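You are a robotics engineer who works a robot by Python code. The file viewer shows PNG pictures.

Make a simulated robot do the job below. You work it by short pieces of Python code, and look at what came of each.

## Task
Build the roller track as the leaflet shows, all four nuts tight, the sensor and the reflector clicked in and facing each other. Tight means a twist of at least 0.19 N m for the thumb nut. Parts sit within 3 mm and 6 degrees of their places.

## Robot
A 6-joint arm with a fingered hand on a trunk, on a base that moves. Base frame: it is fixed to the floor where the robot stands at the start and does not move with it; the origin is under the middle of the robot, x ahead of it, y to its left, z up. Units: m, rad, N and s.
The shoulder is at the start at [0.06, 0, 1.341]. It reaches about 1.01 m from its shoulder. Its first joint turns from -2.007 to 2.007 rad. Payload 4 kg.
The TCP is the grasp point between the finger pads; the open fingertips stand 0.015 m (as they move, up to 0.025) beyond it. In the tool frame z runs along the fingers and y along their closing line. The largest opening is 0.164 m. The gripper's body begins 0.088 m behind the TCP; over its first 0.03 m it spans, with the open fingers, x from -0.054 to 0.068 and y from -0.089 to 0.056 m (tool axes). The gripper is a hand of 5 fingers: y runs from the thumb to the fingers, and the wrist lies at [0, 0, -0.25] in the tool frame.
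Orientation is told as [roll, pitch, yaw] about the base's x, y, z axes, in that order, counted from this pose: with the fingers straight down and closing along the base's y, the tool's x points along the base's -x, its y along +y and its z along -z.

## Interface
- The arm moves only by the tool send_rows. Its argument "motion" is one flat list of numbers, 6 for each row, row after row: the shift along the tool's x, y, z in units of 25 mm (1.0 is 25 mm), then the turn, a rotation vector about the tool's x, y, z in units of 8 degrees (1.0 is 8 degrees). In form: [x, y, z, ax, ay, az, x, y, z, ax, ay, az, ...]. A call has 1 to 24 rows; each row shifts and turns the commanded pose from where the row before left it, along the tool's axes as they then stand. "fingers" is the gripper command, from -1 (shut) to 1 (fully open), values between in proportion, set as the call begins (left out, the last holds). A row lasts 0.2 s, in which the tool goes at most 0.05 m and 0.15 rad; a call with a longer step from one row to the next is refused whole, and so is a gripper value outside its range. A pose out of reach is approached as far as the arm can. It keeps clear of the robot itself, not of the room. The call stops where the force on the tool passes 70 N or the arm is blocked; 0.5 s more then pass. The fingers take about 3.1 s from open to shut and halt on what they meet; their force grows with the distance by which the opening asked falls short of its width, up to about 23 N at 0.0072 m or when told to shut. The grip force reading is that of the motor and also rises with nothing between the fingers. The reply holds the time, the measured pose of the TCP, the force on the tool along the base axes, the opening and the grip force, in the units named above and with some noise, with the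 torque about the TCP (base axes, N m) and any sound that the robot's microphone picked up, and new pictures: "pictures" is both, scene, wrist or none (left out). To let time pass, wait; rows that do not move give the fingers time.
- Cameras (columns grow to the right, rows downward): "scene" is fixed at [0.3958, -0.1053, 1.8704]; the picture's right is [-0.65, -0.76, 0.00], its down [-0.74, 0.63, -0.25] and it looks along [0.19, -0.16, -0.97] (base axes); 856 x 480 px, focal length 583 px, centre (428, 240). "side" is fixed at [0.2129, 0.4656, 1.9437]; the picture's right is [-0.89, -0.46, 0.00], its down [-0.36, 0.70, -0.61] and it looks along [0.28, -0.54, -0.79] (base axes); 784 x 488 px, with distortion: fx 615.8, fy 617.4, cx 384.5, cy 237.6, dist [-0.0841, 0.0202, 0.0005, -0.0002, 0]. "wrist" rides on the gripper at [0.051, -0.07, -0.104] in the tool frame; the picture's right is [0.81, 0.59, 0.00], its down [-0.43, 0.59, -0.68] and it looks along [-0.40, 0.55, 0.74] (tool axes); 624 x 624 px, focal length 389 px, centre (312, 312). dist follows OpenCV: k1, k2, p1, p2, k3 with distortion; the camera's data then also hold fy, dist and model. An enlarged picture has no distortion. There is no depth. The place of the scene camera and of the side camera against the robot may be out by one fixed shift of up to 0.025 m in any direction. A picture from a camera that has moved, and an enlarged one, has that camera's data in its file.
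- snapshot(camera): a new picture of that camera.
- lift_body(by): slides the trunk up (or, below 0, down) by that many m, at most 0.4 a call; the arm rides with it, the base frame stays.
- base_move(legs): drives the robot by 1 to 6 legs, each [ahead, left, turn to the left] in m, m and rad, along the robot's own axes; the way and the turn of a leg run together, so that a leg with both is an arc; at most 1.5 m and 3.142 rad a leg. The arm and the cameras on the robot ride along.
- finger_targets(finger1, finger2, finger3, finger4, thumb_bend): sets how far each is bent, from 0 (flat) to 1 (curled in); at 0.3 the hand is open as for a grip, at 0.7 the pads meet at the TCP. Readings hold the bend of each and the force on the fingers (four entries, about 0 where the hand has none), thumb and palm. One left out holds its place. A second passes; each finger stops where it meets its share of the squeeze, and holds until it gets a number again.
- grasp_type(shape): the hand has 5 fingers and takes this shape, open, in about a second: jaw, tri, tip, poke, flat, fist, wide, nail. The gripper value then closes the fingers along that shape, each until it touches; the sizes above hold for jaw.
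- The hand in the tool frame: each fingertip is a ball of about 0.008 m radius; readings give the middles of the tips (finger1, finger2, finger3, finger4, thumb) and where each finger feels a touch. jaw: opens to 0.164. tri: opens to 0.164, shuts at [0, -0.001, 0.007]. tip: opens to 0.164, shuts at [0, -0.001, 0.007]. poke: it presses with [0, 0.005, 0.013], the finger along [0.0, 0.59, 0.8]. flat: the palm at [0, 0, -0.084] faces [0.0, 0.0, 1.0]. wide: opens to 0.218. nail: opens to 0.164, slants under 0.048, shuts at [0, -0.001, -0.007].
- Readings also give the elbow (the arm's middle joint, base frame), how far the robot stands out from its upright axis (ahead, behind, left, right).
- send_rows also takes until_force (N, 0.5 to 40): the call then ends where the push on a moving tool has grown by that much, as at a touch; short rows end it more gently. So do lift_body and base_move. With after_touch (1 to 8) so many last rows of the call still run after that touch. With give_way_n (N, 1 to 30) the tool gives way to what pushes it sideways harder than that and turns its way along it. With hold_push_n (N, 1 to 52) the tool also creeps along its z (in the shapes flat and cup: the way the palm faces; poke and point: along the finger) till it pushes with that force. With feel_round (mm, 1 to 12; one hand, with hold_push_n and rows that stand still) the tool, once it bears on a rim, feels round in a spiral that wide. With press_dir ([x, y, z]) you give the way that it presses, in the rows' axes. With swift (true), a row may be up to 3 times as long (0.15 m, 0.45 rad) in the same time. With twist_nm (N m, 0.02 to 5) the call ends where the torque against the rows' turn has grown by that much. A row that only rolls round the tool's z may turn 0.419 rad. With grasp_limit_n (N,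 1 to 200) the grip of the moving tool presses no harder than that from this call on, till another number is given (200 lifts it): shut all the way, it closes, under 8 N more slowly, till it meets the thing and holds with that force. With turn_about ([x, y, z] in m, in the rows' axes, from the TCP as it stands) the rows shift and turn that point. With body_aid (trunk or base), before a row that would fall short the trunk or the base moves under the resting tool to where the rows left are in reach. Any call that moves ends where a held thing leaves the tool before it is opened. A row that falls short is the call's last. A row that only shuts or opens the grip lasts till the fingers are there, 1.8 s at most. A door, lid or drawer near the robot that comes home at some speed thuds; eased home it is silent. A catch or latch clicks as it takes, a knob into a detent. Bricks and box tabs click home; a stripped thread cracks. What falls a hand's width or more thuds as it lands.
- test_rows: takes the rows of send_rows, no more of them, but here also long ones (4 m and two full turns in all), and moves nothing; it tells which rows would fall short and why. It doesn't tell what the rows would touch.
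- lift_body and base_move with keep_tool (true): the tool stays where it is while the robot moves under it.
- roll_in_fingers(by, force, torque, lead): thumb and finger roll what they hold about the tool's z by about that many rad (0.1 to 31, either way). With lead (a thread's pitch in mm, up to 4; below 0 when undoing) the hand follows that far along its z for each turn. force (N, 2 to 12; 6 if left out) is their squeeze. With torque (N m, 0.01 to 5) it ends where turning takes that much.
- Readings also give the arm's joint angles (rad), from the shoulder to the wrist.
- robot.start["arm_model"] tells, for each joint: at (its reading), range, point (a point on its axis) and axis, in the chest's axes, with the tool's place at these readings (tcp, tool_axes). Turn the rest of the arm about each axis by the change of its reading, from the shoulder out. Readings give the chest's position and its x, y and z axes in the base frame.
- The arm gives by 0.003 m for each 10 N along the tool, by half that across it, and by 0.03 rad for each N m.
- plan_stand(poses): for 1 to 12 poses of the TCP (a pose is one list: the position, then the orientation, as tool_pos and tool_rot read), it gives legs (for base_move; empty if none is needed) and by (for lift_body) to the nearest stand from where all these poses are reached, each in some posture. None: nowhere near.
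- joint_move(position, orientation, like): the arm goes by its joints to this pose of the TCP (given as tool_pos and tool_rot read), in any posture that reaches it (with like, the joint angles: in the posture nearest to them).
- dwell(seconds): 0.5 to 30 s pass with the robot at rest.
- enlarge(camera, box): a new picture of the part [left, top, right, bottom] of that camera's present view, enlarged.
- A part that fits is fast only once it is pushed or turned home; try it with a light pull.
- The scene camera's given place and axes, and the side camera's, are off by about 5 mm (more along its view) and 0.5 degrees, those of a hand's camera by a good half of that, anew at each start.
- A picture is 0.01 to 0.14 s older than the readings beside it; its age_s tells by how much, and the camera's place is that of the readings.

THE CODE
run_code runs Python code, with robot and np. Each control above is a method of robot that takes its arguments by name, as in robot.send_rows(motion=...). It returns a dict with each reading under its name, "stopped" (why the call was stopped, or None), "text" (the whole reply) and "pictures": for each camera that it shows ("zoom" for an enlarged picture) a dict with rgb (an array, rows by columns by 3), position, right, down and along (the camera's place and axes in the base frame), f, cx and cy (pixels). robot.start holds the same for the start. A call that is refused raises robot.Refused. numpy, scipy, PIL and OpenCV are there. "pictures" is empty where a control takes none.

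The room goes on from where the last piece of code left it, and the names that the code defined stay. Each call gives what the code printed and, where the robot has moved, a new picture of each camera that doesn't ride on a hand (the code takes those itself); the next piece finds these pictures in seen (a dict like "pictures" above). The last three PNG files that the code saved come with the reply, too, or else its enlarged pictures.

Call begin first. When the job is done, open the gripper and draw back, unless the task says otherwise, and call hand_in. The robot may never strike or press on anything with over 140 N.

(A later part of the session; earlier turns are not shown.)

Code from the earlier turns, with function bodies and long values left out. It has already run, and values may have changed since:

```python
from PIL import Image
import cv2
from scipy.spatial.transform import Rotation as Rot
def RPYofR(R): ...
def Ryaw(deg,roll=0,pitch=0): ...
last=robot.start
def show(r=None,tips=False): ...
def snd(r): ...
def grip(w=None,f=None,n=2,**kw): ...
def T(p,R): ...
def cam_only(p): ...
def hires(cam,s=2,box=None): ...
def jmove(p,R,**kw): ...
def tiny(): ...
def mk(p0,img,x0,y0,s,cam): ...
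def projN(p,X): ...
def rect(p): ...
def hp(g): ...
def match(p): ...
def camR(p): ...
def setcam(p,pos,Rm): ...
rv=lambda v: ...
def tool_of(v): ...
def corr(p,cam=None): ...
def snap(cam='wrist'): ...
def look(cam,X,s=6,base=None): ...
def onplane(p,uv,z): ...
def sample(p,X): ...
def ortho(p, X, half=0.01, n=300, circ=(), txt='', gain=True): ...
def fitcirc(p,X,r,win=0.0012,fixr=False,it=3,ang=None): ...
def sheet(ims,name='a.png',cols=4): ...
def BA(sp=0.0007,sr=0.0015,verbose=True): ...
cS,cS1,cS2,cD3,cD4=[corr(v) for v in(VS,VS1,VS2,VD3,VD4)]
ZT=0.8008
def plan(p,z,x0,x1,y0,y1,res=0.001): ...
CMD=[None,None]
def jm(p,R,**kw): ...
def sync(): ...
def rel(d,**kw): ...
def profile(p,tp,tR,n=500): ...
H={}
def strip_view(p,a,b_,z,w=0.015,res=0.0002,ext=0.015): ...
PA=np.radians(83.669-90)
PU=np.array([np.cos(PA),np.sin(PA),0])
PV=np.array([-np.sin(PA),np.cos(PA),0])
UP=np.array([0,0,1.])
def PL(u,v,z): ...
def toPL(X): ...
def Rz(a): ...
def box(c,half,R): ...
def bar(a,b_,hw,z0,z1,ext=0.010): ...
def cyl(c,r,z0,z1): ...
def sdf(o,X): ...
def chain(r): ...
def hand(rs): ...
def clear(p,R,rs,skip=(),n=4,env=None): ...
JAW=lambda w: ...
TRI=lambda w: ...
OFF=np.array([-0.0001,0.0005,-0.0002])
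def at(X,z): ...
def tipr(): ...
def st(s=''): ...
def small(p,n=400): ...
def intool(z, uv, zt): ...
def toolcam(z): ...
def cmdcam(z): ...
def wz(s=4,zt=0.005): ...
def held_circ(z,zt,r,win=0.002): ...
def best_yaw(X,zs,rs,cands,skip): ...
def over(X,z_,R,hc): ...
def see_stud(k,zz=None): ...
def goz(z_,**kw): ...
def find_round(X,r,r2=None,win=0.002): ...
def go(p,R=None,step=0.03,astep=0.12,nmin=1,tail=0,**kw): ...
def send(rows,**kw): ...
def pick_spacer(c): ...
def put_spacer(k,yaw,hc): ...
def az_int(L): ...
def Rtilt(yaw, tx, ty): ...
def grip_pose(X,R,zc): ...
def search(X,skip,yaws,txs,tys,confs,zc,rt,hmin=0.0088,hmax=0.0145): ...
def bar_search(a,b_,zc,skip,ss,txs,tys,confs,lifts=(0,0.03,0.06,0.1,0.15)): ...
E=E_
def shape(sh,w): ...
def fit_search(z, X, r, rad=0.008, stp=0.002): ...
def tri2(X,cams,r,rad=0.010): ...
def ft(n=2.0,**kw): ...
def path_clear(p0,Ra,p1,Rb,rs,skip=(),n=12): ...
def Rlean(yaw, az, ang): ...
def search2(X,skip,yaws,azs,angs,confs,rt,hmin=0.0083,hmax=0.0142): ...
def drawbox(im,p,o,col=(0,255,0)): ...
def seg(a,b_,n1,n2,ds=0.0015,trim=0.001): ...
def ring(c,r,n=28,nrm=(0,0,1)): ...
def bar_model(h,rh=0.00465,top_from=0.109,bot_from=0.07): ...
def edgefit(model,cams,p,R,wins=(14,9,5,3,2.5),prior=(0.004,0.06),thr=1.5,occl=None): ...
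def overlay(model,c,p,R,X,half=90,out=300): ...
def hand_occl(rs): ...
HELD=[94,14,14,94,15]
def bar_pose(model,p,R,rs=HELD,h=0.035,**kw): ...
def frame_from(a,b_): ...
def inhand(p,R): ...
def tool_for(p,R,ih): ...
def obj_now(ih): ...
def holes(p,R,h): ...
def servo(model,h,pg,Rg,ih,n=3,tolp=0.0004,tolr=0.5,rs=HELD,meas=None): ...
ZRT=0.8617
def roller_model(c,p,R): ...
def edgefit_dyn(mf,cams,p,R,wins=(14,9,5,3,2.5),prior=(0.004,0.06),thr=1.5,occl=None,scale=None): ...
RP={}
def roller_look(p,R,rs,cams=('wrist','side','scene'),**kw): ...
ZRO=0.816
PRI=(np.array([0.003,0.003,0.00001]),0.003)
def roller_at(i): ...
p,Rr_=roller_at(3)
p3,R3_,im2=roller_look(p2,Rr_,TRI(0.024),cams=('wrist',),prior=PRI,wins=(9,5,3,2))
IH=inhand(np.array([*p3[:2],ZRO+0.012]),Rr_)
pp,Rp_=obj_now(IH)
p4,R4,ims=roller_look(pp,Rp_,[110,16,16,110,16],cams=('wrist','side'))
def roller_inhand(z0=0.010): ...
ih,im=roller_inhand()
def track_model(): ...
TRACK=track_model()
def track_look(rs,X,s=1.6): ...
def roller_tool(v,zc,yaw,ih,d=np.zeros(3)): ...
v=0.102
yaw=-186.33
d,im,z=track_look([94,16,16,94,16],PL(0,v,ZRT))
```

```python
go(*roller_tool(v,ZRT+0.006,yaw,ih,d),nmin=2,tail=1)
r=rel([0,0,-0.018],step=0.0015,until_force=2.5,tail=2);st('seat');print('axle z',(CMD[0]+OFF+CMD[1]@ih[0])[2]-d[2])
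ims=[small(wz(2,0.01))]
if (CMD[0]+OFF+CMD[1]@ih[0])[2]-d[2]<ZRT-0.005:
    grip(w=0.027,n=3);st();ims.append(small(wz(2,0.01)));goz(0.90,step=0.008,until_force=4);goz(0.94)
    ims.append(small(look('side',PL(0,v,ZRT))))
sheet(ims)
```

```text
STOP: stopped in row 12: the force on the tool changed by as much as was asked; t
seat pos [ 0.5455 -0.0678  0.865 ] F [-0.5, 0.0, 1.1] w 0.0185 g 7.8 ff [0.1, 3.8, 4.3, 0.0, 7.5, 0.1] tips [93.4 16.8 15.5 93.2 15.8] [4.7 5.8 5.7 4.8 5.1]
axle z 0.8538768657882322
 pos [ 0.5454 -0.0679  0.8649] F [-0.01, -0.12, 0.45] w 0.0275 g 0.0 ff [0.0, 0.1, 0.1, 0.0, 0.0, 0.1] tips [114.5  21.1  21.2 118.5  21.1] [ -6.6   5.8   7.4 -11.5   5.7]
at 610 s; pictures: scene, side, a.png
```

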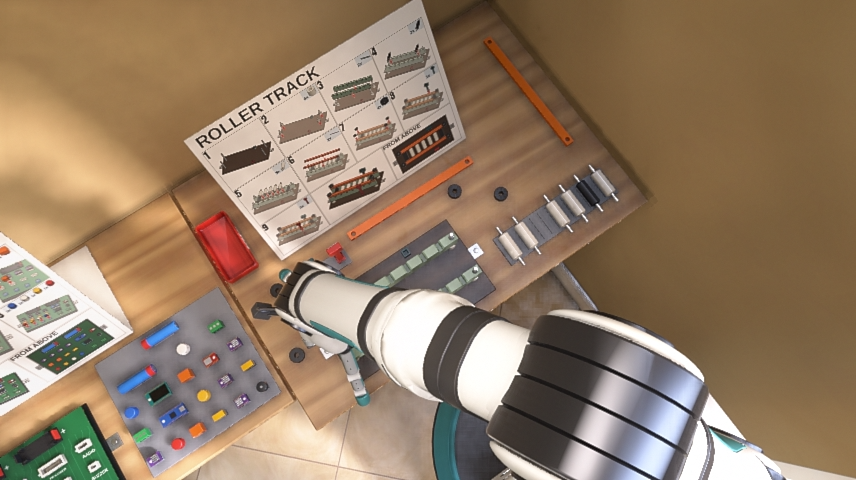

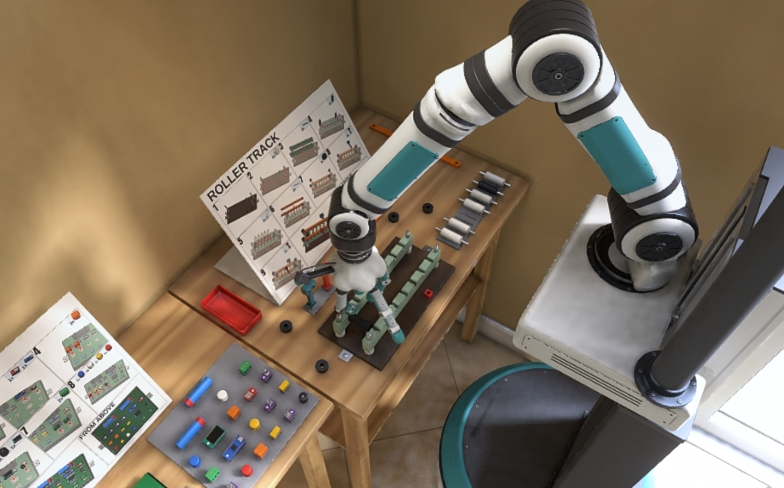

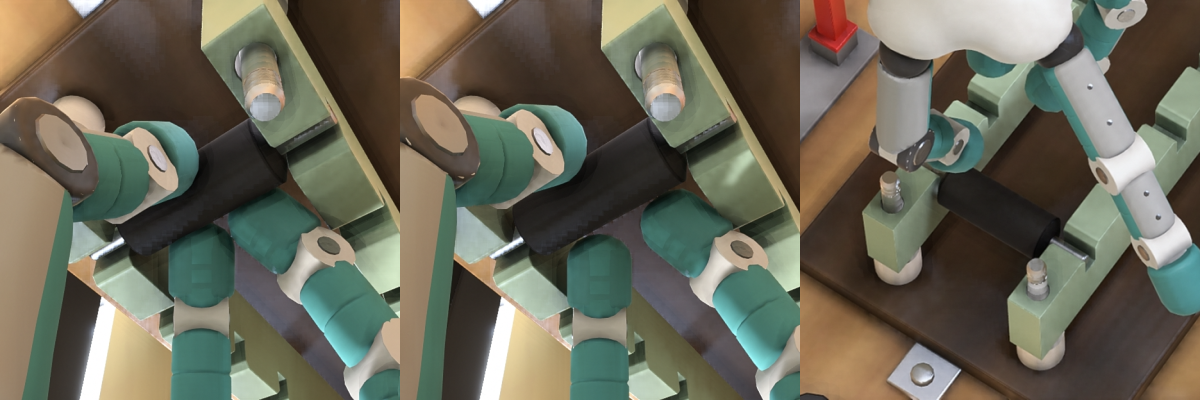

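```python
def pick_roller(i,yaw=-186.3,zmin=0.8245):
    p,Rr_=roller_at(i);R=Ryaw(yaw);E.pop('rol%d'%i,None)
    goz(max(CMD[0][2],0.94));go(at(p,0.94)+[0,0.02,0],R,step=0.035);grip(w=0.025,n=3)
    print('clear',clear(at(p,0.826),R,TRI(0.025),n=4))
    jm(at(p,0.89)+R[:,1]*0.002,R);go(at(p,0.846)+R[:,1]*0.002,step=0.01,until_force=3,tail=3)
    p2,R2,ims=roller_look(p,Rr_,TRI(0.024),cams=('wrist',),prior=PRI,wins=(9,5,3,2))
    if np.linalg.norm(p2-p)>0.0035: sheet(ims);raise Exception('check')
    go(at(p2,0.846)+R[:,1]*0.0013,tail=2)
    r=goz(zmin,step=0.0015,until_force=2.5,tail=3);st('down')
    if r['stopped']:
        F=np.array(last.get('mean force',last['ft_force']))
        rel(np.clip((F@PV)*0.0005,-0.0008,0.0008)*PV+[0,0,-0.001],tail=2)
    ims.append(small(wz(2,0.01)))
    zt=CMD[0][2]+OFF[2]-ZRO
    if zt>0.013: sheet(ims);raise Exception('too high %f'%zt)
    grip(f=-1,grasp_limit_n=8,n=3)
    rel([0,0,0.012],step=0.003);rel([0,0,0.03],step=0.008,tail=2);st('lift')
    if not(0.015<last['width']<0.021 and last['grip_force']>5): sheet(ims+[small(wz(2))]);raise Exception('grip')
    ih,im=roller_inhand(zt+0.001);return ih,ims+[im]
def put_roller(v,yaw,ih,wrel=0.027):
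    goz(0.93,step=0.015)
    go(*roller_tool(v,0.92,yaw,ih),step=0.025);jm(*roller_tool(v,0.895,yaw,ih));r=go(*roller_tool(v,ZRT+0.008,yaw,ih),step=0.008,until_force=3,tail=3)
    d,im,z=track_look([94,16,16,94,16],PL(0,v,ZRT));ims=[cv2.resize(im,(400,400),interpolation=cv2.INTER_AREA)]
    if r['stopped'] or np.linalg.norm(d)>0.004: sheet(ims);raise Exception('check')
    go(*roller_tool(v,ZRT+0.006,yaw,ih,d),nmin=2,tail=1)
    r=rel([0,0,-0.017],step=0.0015,until_force=2.0,tail=2);st('seat');za=(CMD[0]+OFF+CMD[1]@ih[0])[2]-d[2];print('axle below top',round((ZRT-za)*1e3,1))
    ims.append(small(wz(2,0.01)))
    if za>ZRT-0.003: sheet(ims);raise Exception('not in')
    grip(w=wrel,n=3);st('open');ims.append(small(wz(2,0.01)));goz(0.90,step=0.008,until_force=4);goz(0.94)
    return ims
ih,i1=pick_roller(6);i2=put_roller(-0.102,-6.33,ih);sheet(i1+i2,cols=3)
```

```text
clear [(-8.2, 'rol5', 'f5.2'), (-5.2, 'rol7', 'f2.2'), (10.1, 'table', 'f2.2'), (19.8, 'rol4', 'f5.1')]
roller [-0.0299 -0.3955  0.816 ] d [ 0.52  0.71 -0.  ] pitch,yaw [-0.22  0.06] sd [0.05 0.02 0.01] [97]
STOP: stopped in row 16: the force on the tool changed by as much as was asked; t
down pos [ 0.4593 -0.5621  0.828 ] F [0.3, -1.5, 1.4] w 0.0245 g 0.0 ff [0.1, 0.1, 0.0, 0.0, 1.4, 0.0] tips [115.1  20.1  19.7 118.5  19.8] [ -7.2   5.9   6.8 -11.2   6.2]
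lift pos [ 0.4597 -0.5609  0.8684] F [0.02, -0.15, -0.45] w 0.0185 g 8.3 ff [0.0, 3.8, 3.7, 0.0, 7.7, 0.1] tips [100.7  16.1  17.4  92.6  17.1] [1.3 6.4 5.3 4.6 6.2]
roller in tool [ 0.   -1.54 11.27] axis [ 1.    -0.014 -0.018] [107] y0 -0.001725
track seen off by [-0.68  0.44 -0.62] rot [-0.02 -0.31  0.1 ] [199]
STOP: stopped in row 9: the force on the tool changed by as much as was asked; th
seat pos [ 0.5224 -0.2674  0.8686] F [0.3, -0.2, -0.4] w 0.0184 g 8.0 ff [0.1, 4.3, 4.4, 0.0, 8.4, 0.0] tips [103.   16.5  16.5  92.6  17.5] [1.7 6.  5.7 4.6 6.9]
axle below top 3.7
open pos [ 0.5224 -0.2675  0.8686] F [0.0, 0.17, 0.12] w 0.0266 g 0.1 ff [0.1, 0.0, 0.1, 0.1, 0.1, 0.0] tips [117.   22.1  20.7 117.2  21.7] [-9.   5.8  6.9 -9.9  6.9]
at 647 s; pictures: scene, side, a.png
```

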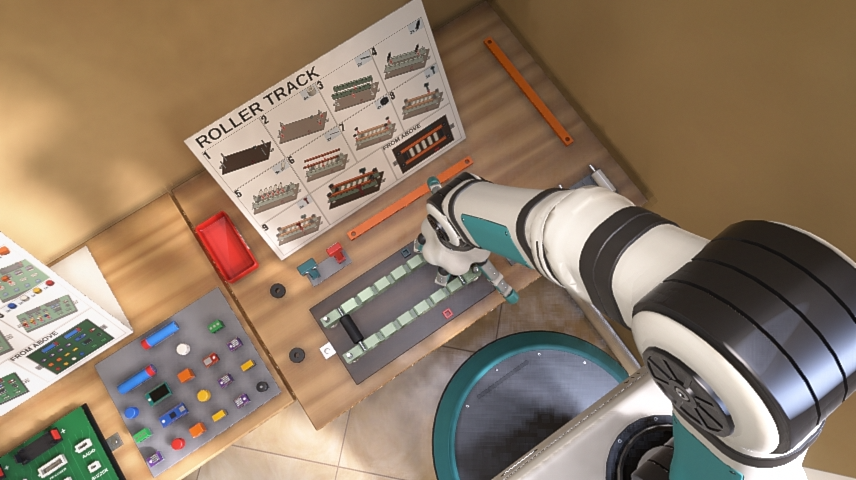

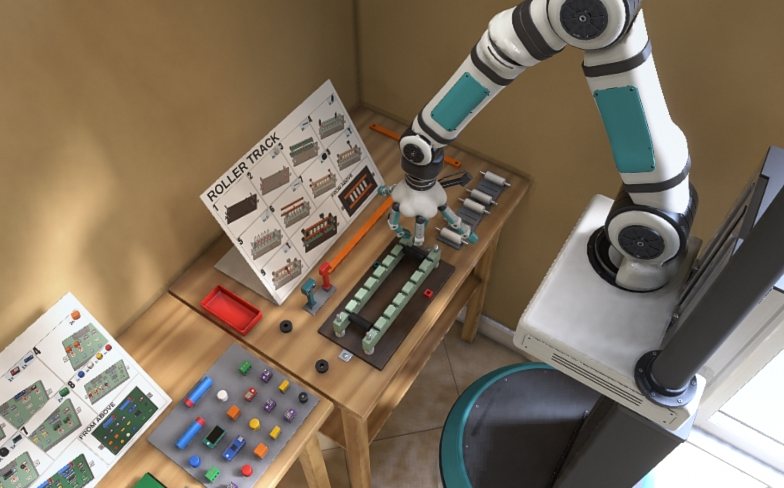

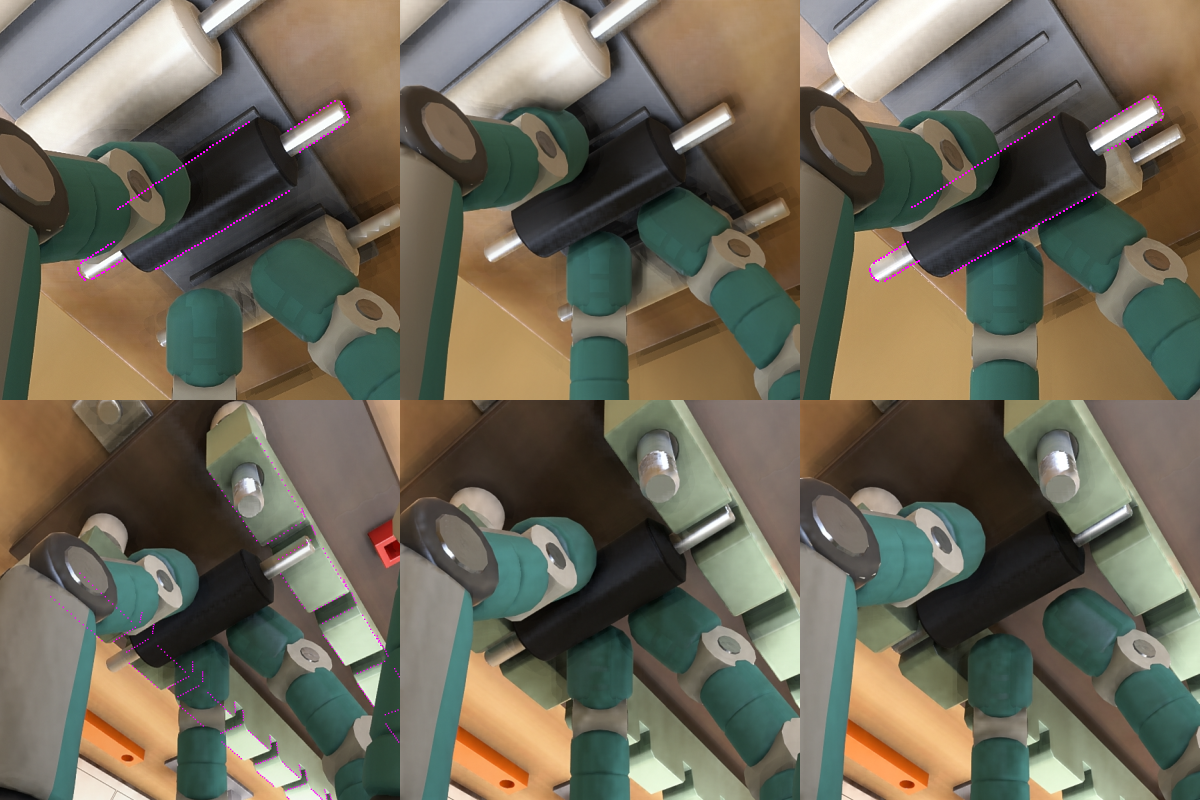

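```python
def put_roller(v,yaw,ih,wrel=0.025,byft=False):
    goz(0.93,step=0.015)
    go(*roller_tool(v,0.92,yaw,ih),step=0.025);jm(*roller_tool(v,0.895,yaw,ih));st('over');r=go(*roller_tool(v,ZRT+0.008,yaw,ih),step=0.008,until_force=3,tail=3)
    d,im,z=track_look([94,16,16,94,16],PL(0,v,ZRT));ims=[cv2.resize(im,(400,400),interpolation=cv2.INTER_AREA)]
    if r['stopped'] or np.linalg.norm(d)>0.004: sheet(ims);raise Exception('check')
    go(*roller_tool(v,ZRT+0.006,yaw,ih,d),nmin=2,tail=1)
    r=rel([0,0,-0.0105],step=0.0015,until_force=2.8,tail=2);st('seat');za=(CMD[0]+OFF+CMD[1]@ih[0])[2]-d[2];print('axle below top',round((ZRT-za)*1e3,1))
    ims.append(small(wz(2,0.01)))
    if za>ZRT-0.002: sheet(ims);raise Exception('not in')
    if byft: ft(n=1,finger2=0.64,finger3=0.64,thumb_bend=0.645)
    else: grip(w=wrel,n=3)
    st('open');ims.append(small(wz(2,0.01)));goz(0.90,step=0.006,until_force=4);goz(0.94)
    if byft: shape('tri',0.025)
    return ims
ih,i1=pick_roller(1);i2=put_roller(0.068,-6.33,ih,byft=True);sheet(i1+i2,cols=3)
```

```text
clear [(-5.0, 'rol2', 'f2.2'), (10.1, 'table', 'f2.2'), (16.7, 'railB', 'f5.0'), (23.1, 'studNR', 'f5.0')]
roller [-0.0292 -0.2155  0.816 ] d [ 1.61  0.74 -0.  ] pitch,yaw [ 0.01 -0.05] sd [0.05 0.02 0.01] [103]
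STOP: stopped in row 16: the force on the tool changed by as much as was asked; t
down pos [ 0.4804 -0.3819  0.8284] F [-0.3, 0.7, -0.1] w 0.0258 g 0.2 ff [0.0, 0.3, 0.5, 0.0, 0.1, 0.0] tips [117.   20.4  20.5 116.5  20.6] [-9.   5.3  6.  -9.3  7.1]
lift pos [ 0.4797 -0.3821  0.8681] F [-0.39, 0.05, -0.42] w 0.0173 g 8.0 ff [0.1, 4.1, 4.2, 0.0, 8.4, 0.0] tips [93.4 16.8 16.2 92.9 16.6] [4.2 6.  6.7 5.  6.3]
roller in tool [-0.14 -2.35 11.14] axis [ 1.    -0.008 -0.029] [107] y0 -0.0017750000000000005
over pos [ 0.5413 -0.098   0.907 ] F [-0.4, -0.4, 0.7] w 0.0174 g 7.3 ff [0.0, 4.3, 4.1, 0.0, 8.7, 0.1] tips [93.4 16.5 15.8 92.9 17.1] [4.2 7.  5.7 5.  6.7]
track seen off by [-0.23  0.45 -0.26] rot [-0.44 -0.05 -0.01] [149]
seat pos [ 0.5402 -0.0982  0.8685] F [0.01, -0.27, -0.35] w 0.0174 g 8.0 ff [0.0, 4.7, 3.8, 0.1, 8.6, 0.0] tips [93.4 15.6 16.6 92.9 17.1] [4.2 6.2 7.2 5.  6.7]
axle below top 4.5
open pos [ 0.5402 -0.0986  0.8688] F [-0.39, -0.96, 0.33] w 0.0748 g 1.1 ff [0.1, 1.7, 0.1, 0.0, 0.1, 0.0] tips [93.4 21.4 19.  92.9 19.6] [4.2 6.1 7.9 5.  5.8]
at 689 s; pictures: scene, side, a.png
```

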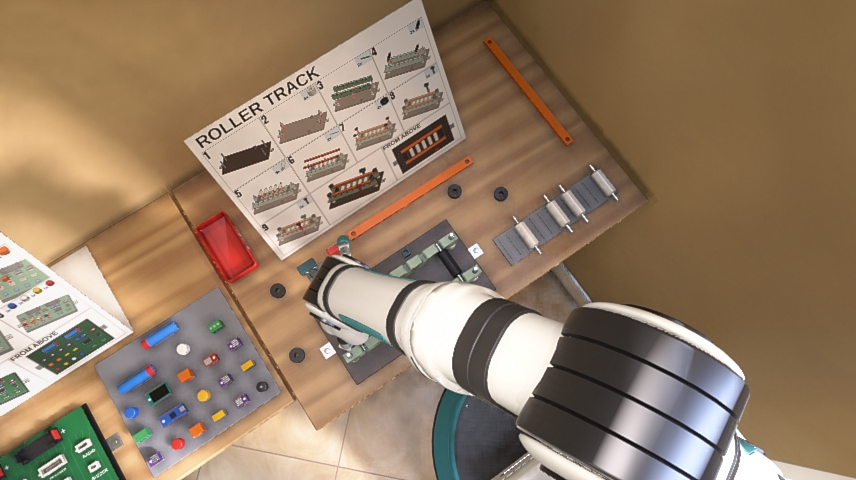

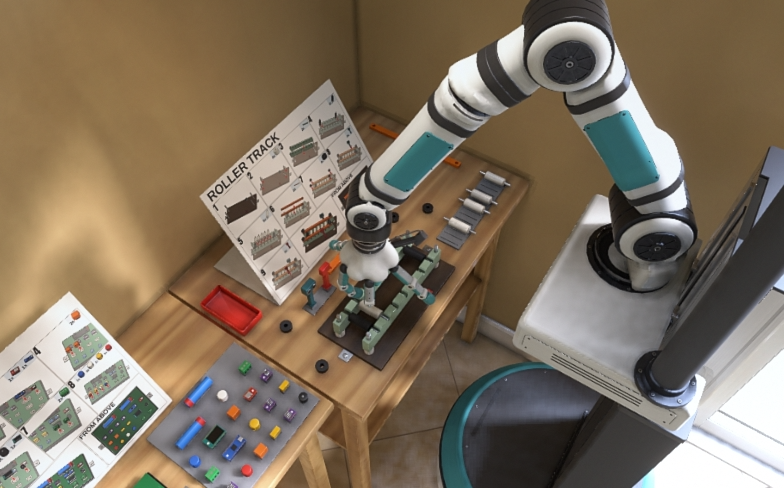

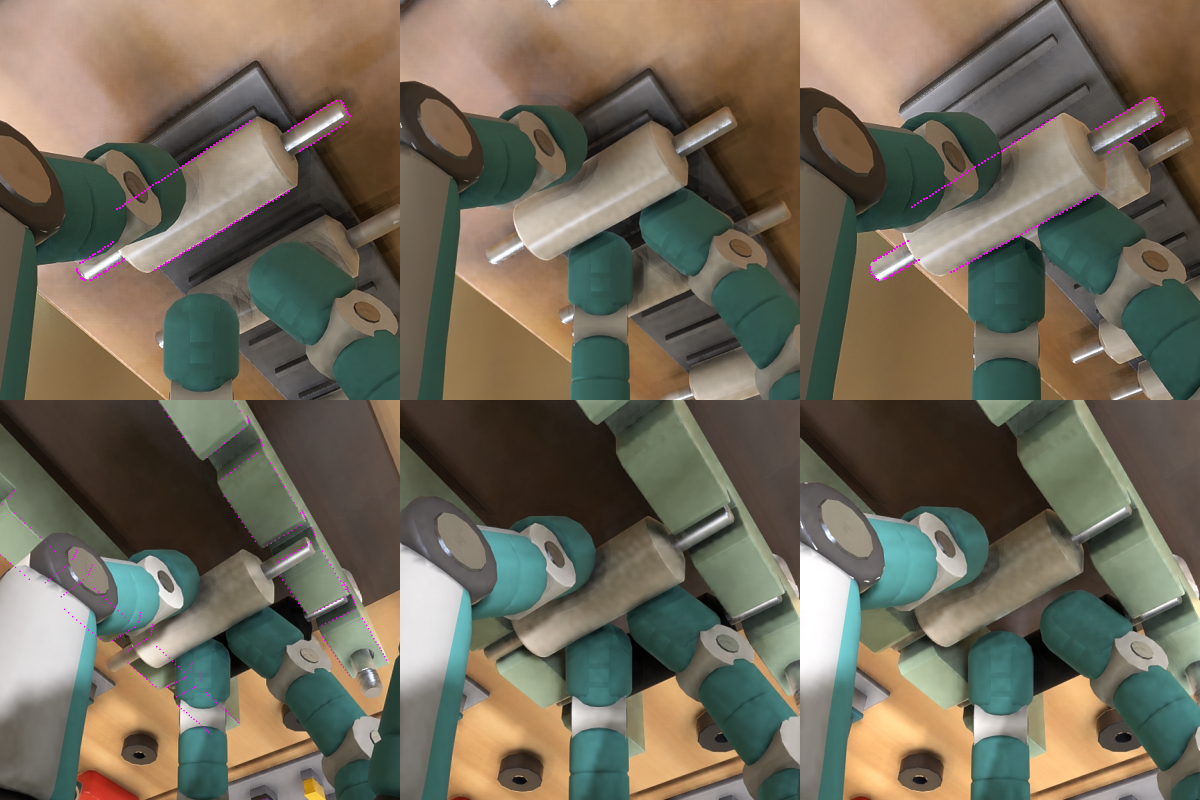

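```python
ih,i1=pick_roller(2);i2=put_roller(0.034,-6.33,ih)
ih,i3=pick_roller(4);i4=put_roller(0.0,-6.33,ih)
sheet([cv2.resize(i,(300,300),interpolation=cv2.INTER_AREA) for i in(i1[2],i2[1],i2[2],i3[2],i4[1],i4[2])],cols=3)
```

```text
clear [(10.1, 'table', 'f2.2'), (25.1, 'rol4', 'f2.1'), (26.8, 'n3', 'f1.2'), (34.6, 'n4', 'f1.2')]
roller [-0.03  -0.252  0.816] d [ 0.68  0.11 -0.  ] pitch,yaw [-1.48  0.67] sd [0.05 0.02 0.01] [105]
down pos [ 0.4758 -0.4187  0.8259] F [0.0, -0.04, 0.01] w 0.0248 g 0.1 ff [0.0, 0.1, 0.0, 0.1, 0.0, 0.0] tips [118.6  20.8  20.7 117.7  20. ] [-10.    6.8   6.9  -9.1   7. ]
lift pos [ 0.4746 -0.418   0.8658] F [-0.06, -0.11, -0.22] w 0.0199 g 7.9 ff [0.0, 3.5, 3.5, 0.0, 7.0, 0.0] tips [93.4 18.1 17.3 93.4 16.3] [5.1 6.5 6.3 4.8 5.6]
roller in tool [ 0.5  -1.52  9.85] axis [ 1.     0.006 -0.009] [114] y0 -0.001024999999999999
>> out of reach, approached as far as the arm can: row 14 (row 14: joint 6 at its end (1 is at the shoulder); short by 0.012 m and 0.122 rad)
>> out of reach, approached as far as the arm can: row 1 (row 1: joint 6 at its end (1 is at the shoulder); short by 0.006 m and 0.07 rad)
over pos [ 0.5388 -0.1331  0.9046] F [0.1, -0.4, -0.7] w 0.0193 g 8.4 ff [0.0, 3.9, 3.7, 0.0, 7.5, 0.1] tips [93.4 18.1 17.3 93.4 16.4] [5.1 6.5 6.3 4.8 5.9]
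track seen off by [-0.8  -0.7   0.34] rot [-0.95 -0.08 -0.68] [116]
seat pos [ 0.5375 -0.1339  0.8669] F [-0.13, 0.22, -0.3] w 0.0203 g 7.3 ff [0.1, 3.9, 3.8, 0.0, 7.5, 0.0] tips [93.4 18.1 17.3 93.4 16.4] [5.1 6.5 6.3 4.8 5.9]
axle below top 4.5
open pos [ 0.5376 -0.1339  0.8671] F [0.14, 0.06, -0.3] w 0.0247 g 0.0 ff [0.1, 0.1, 0.0, 0.1, 0.0, 0.0] tips [106.3  19.1  19.7 106.9  20.5] [-0.9  6.   6.3 -2.   6.3]
>> out of reach, approached as far as the arm can: row 14 (row 14: joint 6 at its end (1 is at the shoulder); short by 0.015 m and 0.122 rad)
>> out of reach, approached as far as the arm can: row 1 (row 1: joint 6 at its end (1 is at the shoulder); short by 0.006 m and 0.07 rad)
clear [(-4.2, 'rol5', 'f2.2'), (10.1, 'table', 'f2.2'), (21.4, 'n4', 'f1.2'), (56.2, 'rol7', 'f2.1')]
roller [-0.0295 -0.3251  0.816 ] d [ 1.14 -1.   -0.  ] pitch,yaw [-0.23  0.1 ] sd [0.05 0.02 0.  ] [117]
STOP: stopped in row 15: the force on the tool changed by as much as was asked; t
down pos [ 0.4686 -0.4895  0.8274] F [0.4, 1.7, 0.6] w 0.0254 g 0.0 ff [0.0, 1.0, 0.7, 0.0, 0.0, 0.0] tips [115.9  20.1  19.8 113.   20.5] [-9.8  7.4  6.5 -6.9  6.3]
lift pos [ 0.4685 -0.4891  0.8679] F [-0.15, 0.55, -0.04] w 0.02 g 8.0 ff [0.1, 3.5, 3.8, 0.0, 7.5, 0.0] tips [105.   17.4  15.7  92.8  16.9] [0.  6.7 6.2 5.3 6.6]
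roller in tool [-0.01 -2.61 10.76] axis [ 1.    -0.01  -0.014] [104] y0 -0.0017999999999999995
over pos [ 0.5331 -0.1665  0.9059] F [0.2, -0.4, -0.5] w 0.0197 g 7.8 ff [0.0, 3.8, 3.6, 0.0, 7.4, 0.1] tips [105.   16.6  16.4  92.8  16.9] [0.  7.5 7.3 5.3 5.4]
track seen off by [-0.77 -0.12 -1.03] rot [-0.29 -0.1  -0.06] [211]
seat pos [ 0.533  -0.1669  0.8669] F [0.41, 0.17, -0.51] w 0.0194 g 8.2 ff [0.0, 3.7, 3.6, 0.0, 7.3, 0.1] tips [105.   15.9  16.4  92.8  16.4] [0.  5.7 7.3 5.3 5.5]
axle below top 4.5
open pos [ 0.533  -0.1671  0.8672] F [0.02, -0.13, -0.12] w 0.0254 g 0.0 ff [0.0, 0.3, 0.3, 0.0, 0.0, 0.0] tips [114.4  19.8  19.3 109.7  20. ] [-7.3  6.1  5.6 -6.1  5.7]
at 771 s; pictures: scene, side, a.png
```

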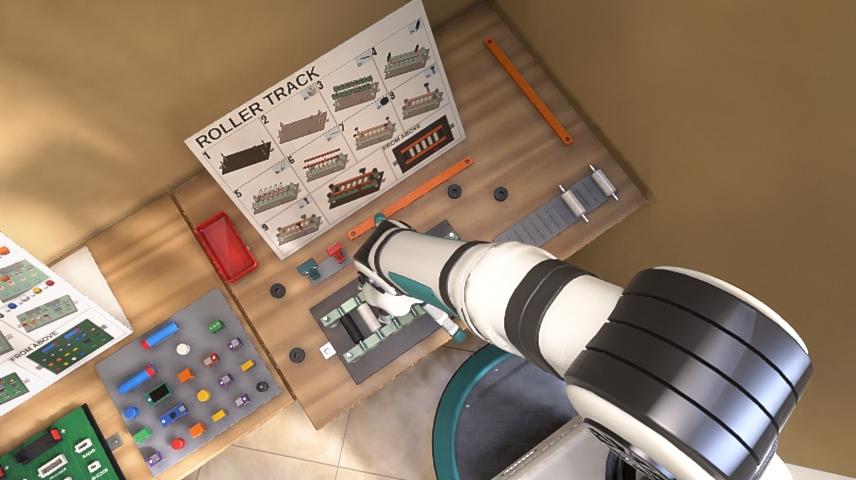

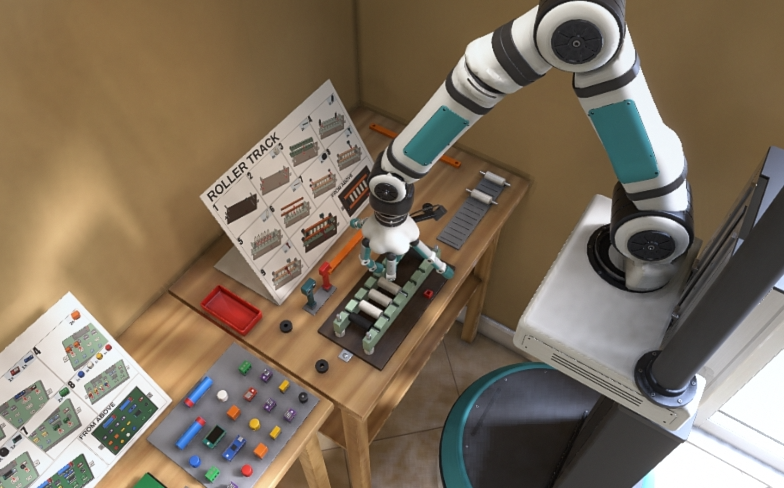

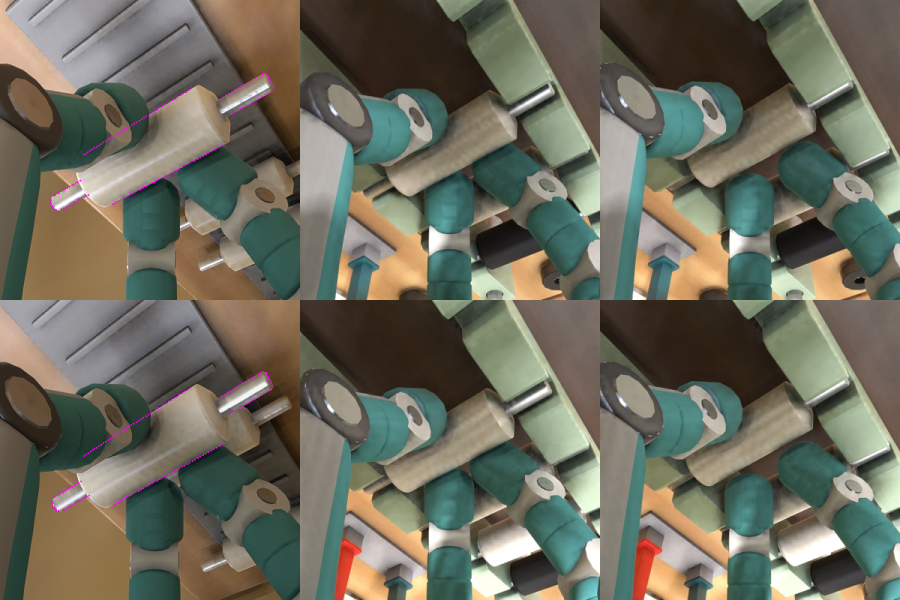

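```python
_go=go
def yaw_of(R):
    y=np.degrees(RPYofR(R)[2]);return y-360 if y>84 else y
def go(p,R=None,**kw):
    if R is not None and abs(yaw_of(R)-yaw_of(CMD[1]))>150:
        r=_go((CMD[0]+np.array(p,float))/2,Ryaw((yaw_of(R)+yaw_of(CMD[1]))/2),**{k:v for k,v in kw.items() if k!='tail'})
        if r['stopped']: return r
    return _go(p,R,**kw)
ih,i1=pick_roller(5);i2=put_roller(-0.034,-186.33,ih)
print(clear(at(RP[7][0],0.826),Ryaw(-186.3),TRI(0.025),skip=['rol7']),clear(at(RP[7][0],0.826),Ryaw(-186.3),[93,16,16,93,16],skip=['rol7']))
sheet([cv2.resize(i,(300,300),interpolation=cv2.INTER_AREA) for i in(i1[2],i2[1],i2[2])],cols=3)
```

```text
clear [(10.1, 'table', 'f2.2'), (23.9, 'rol7', 'f2.1'), (48.9, 'n4', 'f1.2'), (78.0, 'wallR', 'wrist')]
roller [-0.0302 -0.3608  0.816 ] d [ 0.33  0.42 -0.  ] pitch,yaw [-0.09  0.06] sd [0.07 0.02 0.01] [108]
down pos [ 0.4627 -0.5253  0.8253] F [0.15, 0.11, 0.25] w 0.0247 g 0.1 ff [0.1, 0.0, 0.0, 0.0, 0.0, 0.0] tips [118.4  20.4  19.9 114.3  21. ] [-11.2   5.8   7.3  -8.    6.5]
lift pos [ 0.464  -0.5257  0.8679] F [0.18, 0.37, -0.33] w 0.0184 g 8.2 ff [0.1, 4.1, 3.9, 0.0, 8.2, 0.0] tips [93.9 17.  17.  95.6 17. ] [5.2 6.1 5.7 4.1 7.5]
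roller in tool [ 1.06 -2.04 10.2 ] axis [ 1.    -0.006 -0.026] [109] y0 -0.001550000000000001
over pos [ 0.5281 -0.2048  0.906 ] F [-1.1, 0.1, 0.1] w 0.0178 g 8.6 ff [0.1, 4.1, 4.0, 0.0, 8.1, 0.1] tips [93.2 16.9 16.  95.6 17. ] [5.3 6.8 6.4 4.1 7.5]
track seen off by [-0.91 -0.56 -0.61] rot [0.   0.45 0.15] [192]
seat pos [ 0.5265 -0.2049  0.8666] F [0.29, 0.51, -0.25] w 0.0178 g 8.7 ff [0.0, 4.1, 3.9, 0.1, 8.4, 0.0] tips [93.2 16.8 16.  95.6 17. ] [5.3 7.4 6.4 4.1 7.5]
axle below top 4.5
open pos [ 0.5265 -0.205   0.8667] F [0.15, -0.11, -0.21] w 0.024 g 0.2 ff [0.1, 0.0, 0.0, 0.1, 0.3, 0.0] tips [101.3  19.3  19.9 103.7  20.2] [2.1 6.1 6.8 2.1 7.5]
[(7.3, 'wallR', 'wrist'), (10.1, 'table', 'f2.2'), (32.1, 'stripB', 'f1.2'), (115.4, 'n4', 'f1.2')] [(7.3, 'wallR', 'wrist'), (10.4, 'table', 'f2.2'), (18.8, 'stripB', 'f1.2'), (119.8, 'n4', 'f1.2')]
at 807 s; pictures: scene, side, a.png
```

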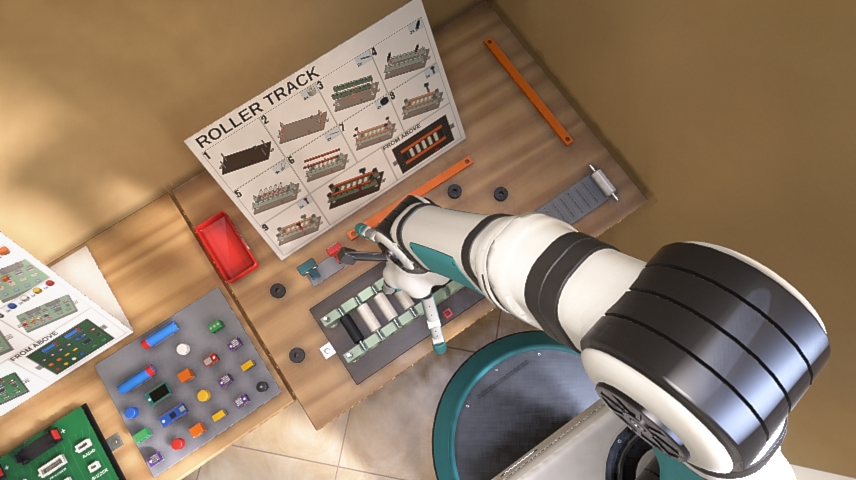

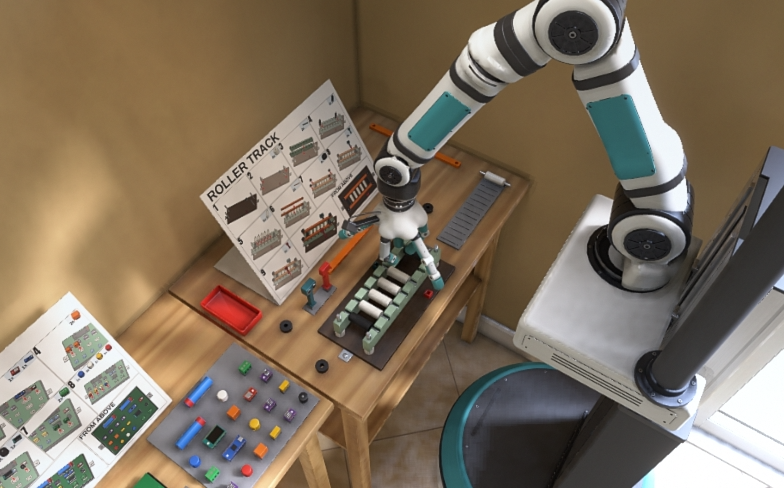

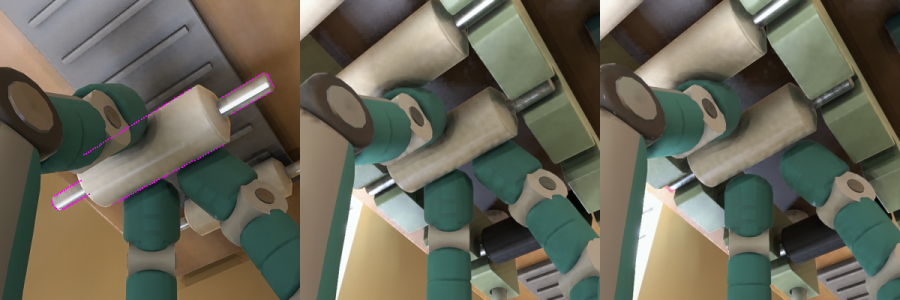

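```python
p,Rr_=roller_at(7);R=Rlean(-186.3,83.7,6);E.pop('rol7',None)
def tl(p,z_): return at(p,z_)+R[:,1]*0.0015-np.array([R[0,2],R[1,2],0])*0.007
print(clear(tl(p,0.826),R,TRI(0.027)))
go([0.47,-0.48,0.94],R);grip(w=0.028,n=3);go(tl(p,0.90),step=0.015,until_force=4);go(tl(p,0.846),step=0.01,until_force=3,tail=3);st()
p2,R2,ims=roller_look(p,Rr_,TRI(0.027),cams=('wrist',),prior=PRI,wins=(9,5,3,2));assert np.linalg.norm(p2-p)<0.004
go(tl(p2,0.846),tail=1);r=goz(0.8255,step=0.002,until_force=2.5,tail=3);st('down')
grip(f=-1,grasp_limit_n=8,n=3);rel([0,0,0.012],step=0.003);rel([0,0.01,0.03],step=0.008,tail=2);st('lift')
assert 0.015<last['width']<0.022
go([0.47,-0.50,0.92],Ryaw(-186.3),tail=2)
ih,im=roller_inhand(0.0105)
i2=put_roller(-0.068,-186.33,ih)
sheet([cv2.resize(i,(300,300),interpolation=cv2.INTER_AREA) for i in(im,i2[1],i2[2])],cols=3)
```

```text
[(8.0, 'table', 'f5.2'), (12.7, 'wallR', 'f3.0'), (29.8, 'stripB', 'f1.2'), (114.6, 'n4', 'f1.2')]
 pos [ 0.4545 -0.5962  0.8463] F [0.06, 0.15, -0.17] w 0.0275 g 0.0 ff [0.0, 0.0, 0.0, 0.1, 0.0, 0.0] tips [117.8  22.2  22.  118.   21.9] [-10.1   6.1   6.6 -11.6   6.9]
roller [-0.0297 -0.4328  0.816 ] d [ 0.9  -0.83 -0.  ] pitch,yaw [-0.76  0.62] sd [0.05 0.02 0.01] [120]
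down pos [ 0.4558 -0.595   0.8258] F [0.07, 0.19, -0.39] w 0.0275 g 0.0 ff [0.1, 0.0, 0.0, 0.1, 0.0, 0.0] tips [117.8  22.2  22.  118.   21.9] [-10.1   6.1   6.6 -11.6   6.9]
lift pos [ 0.4565 -0.5874  0.8666] F [0.32, -0.02, -0.14] w 0.0187 g 8.1 ff [0.0, 4.2, 3.8, 0.0, 8.2, 0.1] tips [96.8 16.9 17.8 93.6 16.3] [4.9 5.4 6.  5.7 7.6]
roller in tool [ 0.38 -1.95  9.11] axis [ 1.    -0.006 -0.027] [109] y0 -0.0011249999999999993
over pos [ 0.5252 -0.2391  0.9032] F [-0.4, -0.2, -0.2] w 0.0188 g 8.3 ff [0.0, 4.0, 4.6, 0.1, 8.8, 0.0] tips [96.8 16.9 17.8 93.3 16.3] [4.9 5.4 6.  5.2 7.6]
track seen off by [-0.37  0.11 -0.71] rot [0.51 0.17 0.18] [161]
seat pos [ 0.5252 -0.2376  0.866 ] F [0.83, 1.07, 1.13] w 0.0185 g 8.1 ff [0.0, 6.7, 4.9, 0.0, 10.0, 0.0] tips [96.8 17.5 17.8 93.3 16.3] [4.9 5.6 6.  5.2 7.6]
axle below top 4.5
open pos [ 0.5249 -0.2375  0.8663] F [0.09, 0.79, 1.22] w 0.0262 g 0.1 ff [0.1, 1.8, 0.6, 0.1, 0.8, 0.1] tips [96.3 20.5 20.  94.6 20.4] [3.5 5.9 6.1 3.4 6.1]
at 842 s; pictures: scene, side, a.png
```

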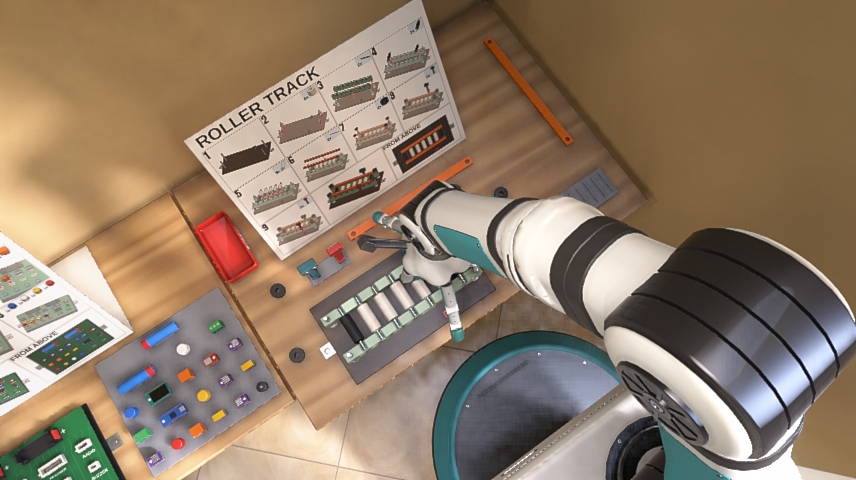

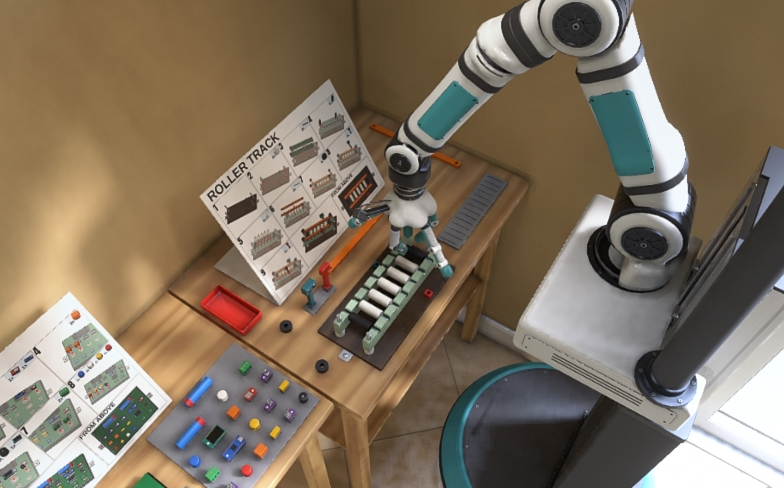

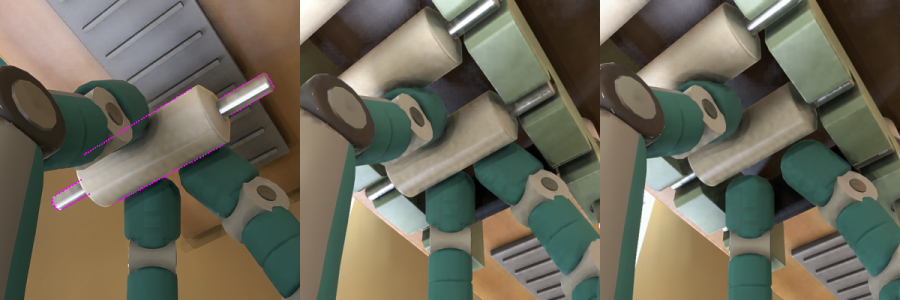

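```python
go([0.60,-0.50,0.96],Ryaw(-150));st()
VT=corr(hires('scene',6,(300,215,500,375)));VTs=corr(hires('side',6,(320,215,450,375)))
for k in range(3,-4,-1):
    p,R,sd,cnt=edgefit_dyn(roller_model,[VT,VTs],PL(0,k*0.034,0.8527),Rz(PA),wins=(5,3,2),prior=(0.002,0.02))
    print(k,np.round((toPL(p)-[0,k*0.034,0.8527])*1e3,2),np.round(Rot.from_matrix(Rz(-PA)@frame_from(p,p+R[:,0])[1]).as_euler('xyz',degrees=True)[1:],2),cnt)
Image.fromarray(np.hstack([cv2.resize(VT['rgb'],(800,640),interpolation=cv2.INTER_AREA),cv2.resize(VTs['rgb'],(520,640),interpolation=cv2.INTER_AREA)])).save('a.png')
for h in(0.008,0.009,0.010):
    m=bar_model(h,0.0047,0.07,0.07)
    p,R,sd,cnt=edgefit(m,[cS1,cS2,cS,cD3,cD4],*frame_from(H['sA_r'],H['sA_l']),wins=(4,3,2,1.5));print(h,p,np.round(Rot.from_matrix(R).as_euler('xyz',degrees=True),2),cnt,sum(cnt))
```

```text
pos [ 0.5992 -0.5001  0.9598] F [-0.1, -0.3, 0.1] w 0.0268 g 0.0 ff [0.1, 0.0, 0.1, 0.0, 0.1, 0.1] tips [117.9  21.4  21.3 118.5  21. ] [-11.    5.6   6.   -9.3   5.7]
3 [-0.74 -0.39  0.55] [-0.11  0.01] [116, 105]
2 [ 0.08 -0.36  0.29] [ 0.3  -0.22] [142, 124]
1 [-0.36 -0.25  0.17] [ 0.01 -0.06] [160, 127]
0 [-0.02 -0.32  0.1 ] [-0.16 -0.25] [155, 127]
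-1 [-0.57 -0.35  0.  ] [ 0.04 -0.05] [155, 119]
-2 [-0.79 -0.18 -0.02] [-0.18 -0.04] [124, 120]
-3 [-0.   -1.25 -0.15] [0.02 0.03] [109, 73]
0.008 [ 0.6708 -0.3042  0.8094] [ 2.38 -0.05 83.25] [137, 154, 284, 126, 154] 855
0.009 [ 0.6709 -0.3043  0.8093] [ 0.32 -0.09 83.26] [103, 116, 223, 122, 168] 732
0.01 [ 0.671  -0.3043  0.8093] [-1.34 -0.13 83.28] [102, 114, 210, 70, 101] 597
at 845 s; pictures: scene, side, a.png
```

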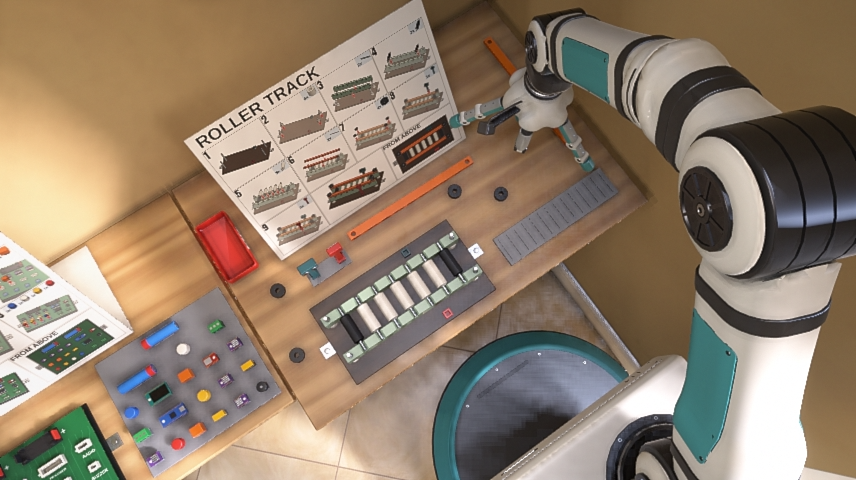

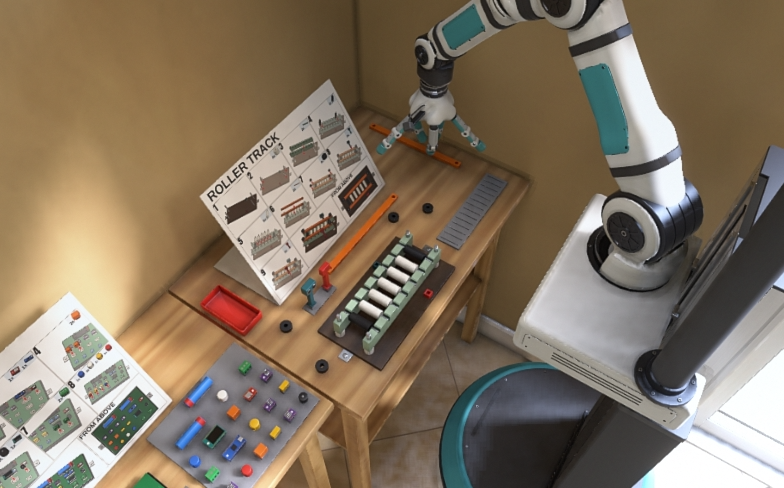

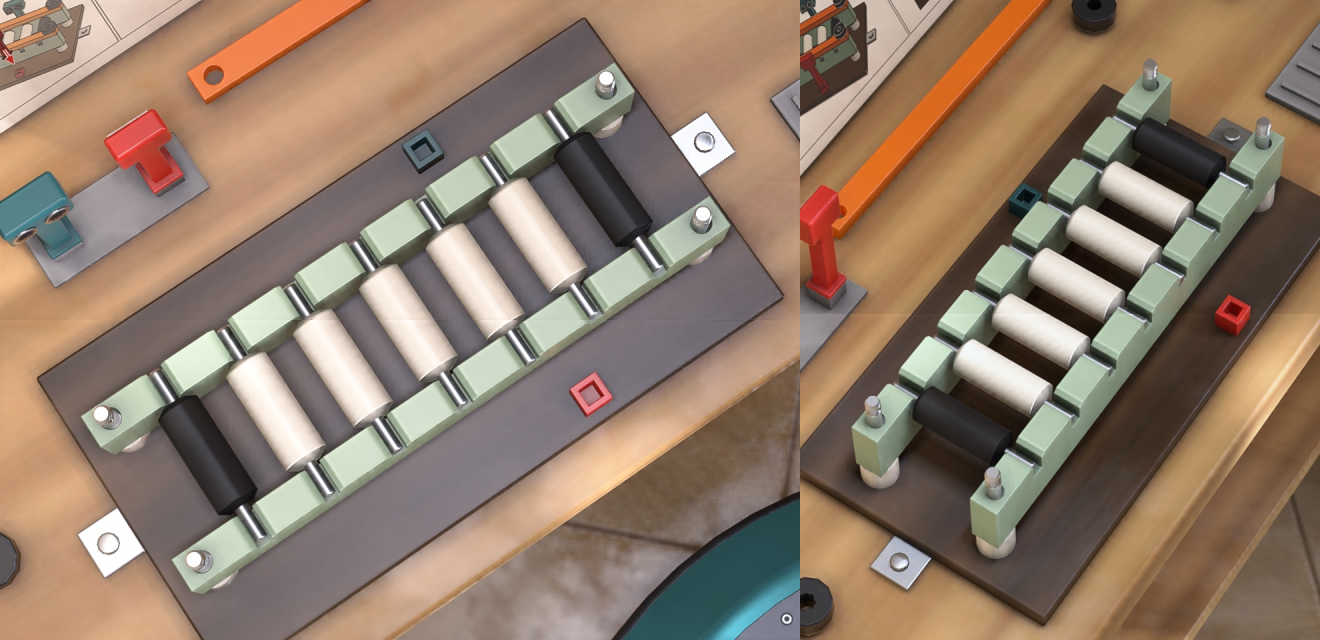

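```python
ZT=0.8003;ZS=0.8093;STRIP=bar_model(0.009,0.00475,0.07,0.07)
E['table']=('half',np.array([0,0,ZT]),UP)
for k in range(-3,4): E['r%d'%k]=box(PL(0,k*0.034,0.8527),[0.027,0.008,0.010],Rz(PA))
sBp,sBR=frame_from(H['sB_n'],H['sB_f']);sBp[2]=ZS
R=Rlean(-186.13,83.9,1.0)
print(clear(at(sBp,0.815)+R[:,1]*0.0015,R,TRI(0.03),skip=['stripB','table']),clear(at(sBp,0.815)+R[:,1]*0.0015,R,HELD,skip=['stripB','table']))
go([0.64,-0.56,0.93],R);grip(w=0.031,n=3);go(at(sBp,0.89)+[0,0.006,0],step=0.015,until_force=4);go(at(sBp,0.845)+R[:,1]*0.0015,step=0.01,until_force=3,tail=3);st()
def bar_wrist(model,p,R,rs,prior=(np.array([0.003,0.003,0.00002]),0.003)):
    z=cmdcam(look('wrist',p,s=1.0))
    p2,R2,sd,cnt=edgefit_dyn(lambda c,p,R:model,[z],p,R,wins=(9,6,4,2.5),prior=prior,occl=hand_occl(rs))
    print('seen off',np.round(R.T@(p2-p)*1e3,2),np.round(np.degrees(Rot.from_matrix(R.T@R2).as_rotvec()),2),cnt)
    return p2,R2,overlay(model,z,p2,R2,p,312,624)
STRIPW=bar_model(0.009,0.00475,0.0,0.0)
p2,R2,im=bar_wrist(STRIPW,sBp,sBR,TRI(0.031));sheet([im,small(look('side',CMD[0]+[0,0,0.12],s=2.5),624)])
```

```text
[(6.3, 'wallR', 'f3.0'), (58.7, 'leaf', 'cam'), (99.1, 'wallB', 'f1.2'), (104.6, 'sheet', 'f5.0')] [(9.0, 'wallR', 'wrist'), (58.7, 'leaf', 'cam'), (110.3, 'sheet', 'f5.0'), (121.9, 'wallB', 'f1.2')]
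 pos [ 0.6887 -0.6224  0.845 ] F [0.22, 0.06, -0.04] w 0.032 g 0.1 ff [0.1, 0.1, 0.0, 0.1, 0.1, 0.0] tips [117.9  22.3  22.6 118.5  23.8] [-11.    6.4   6.5  -9.3   6.5]
seen off [ 0.06 -1.54  0.  ] [-0.15 -0.05 -0.01] [244]
at 854 s; pictures: scene, side, a.png
```

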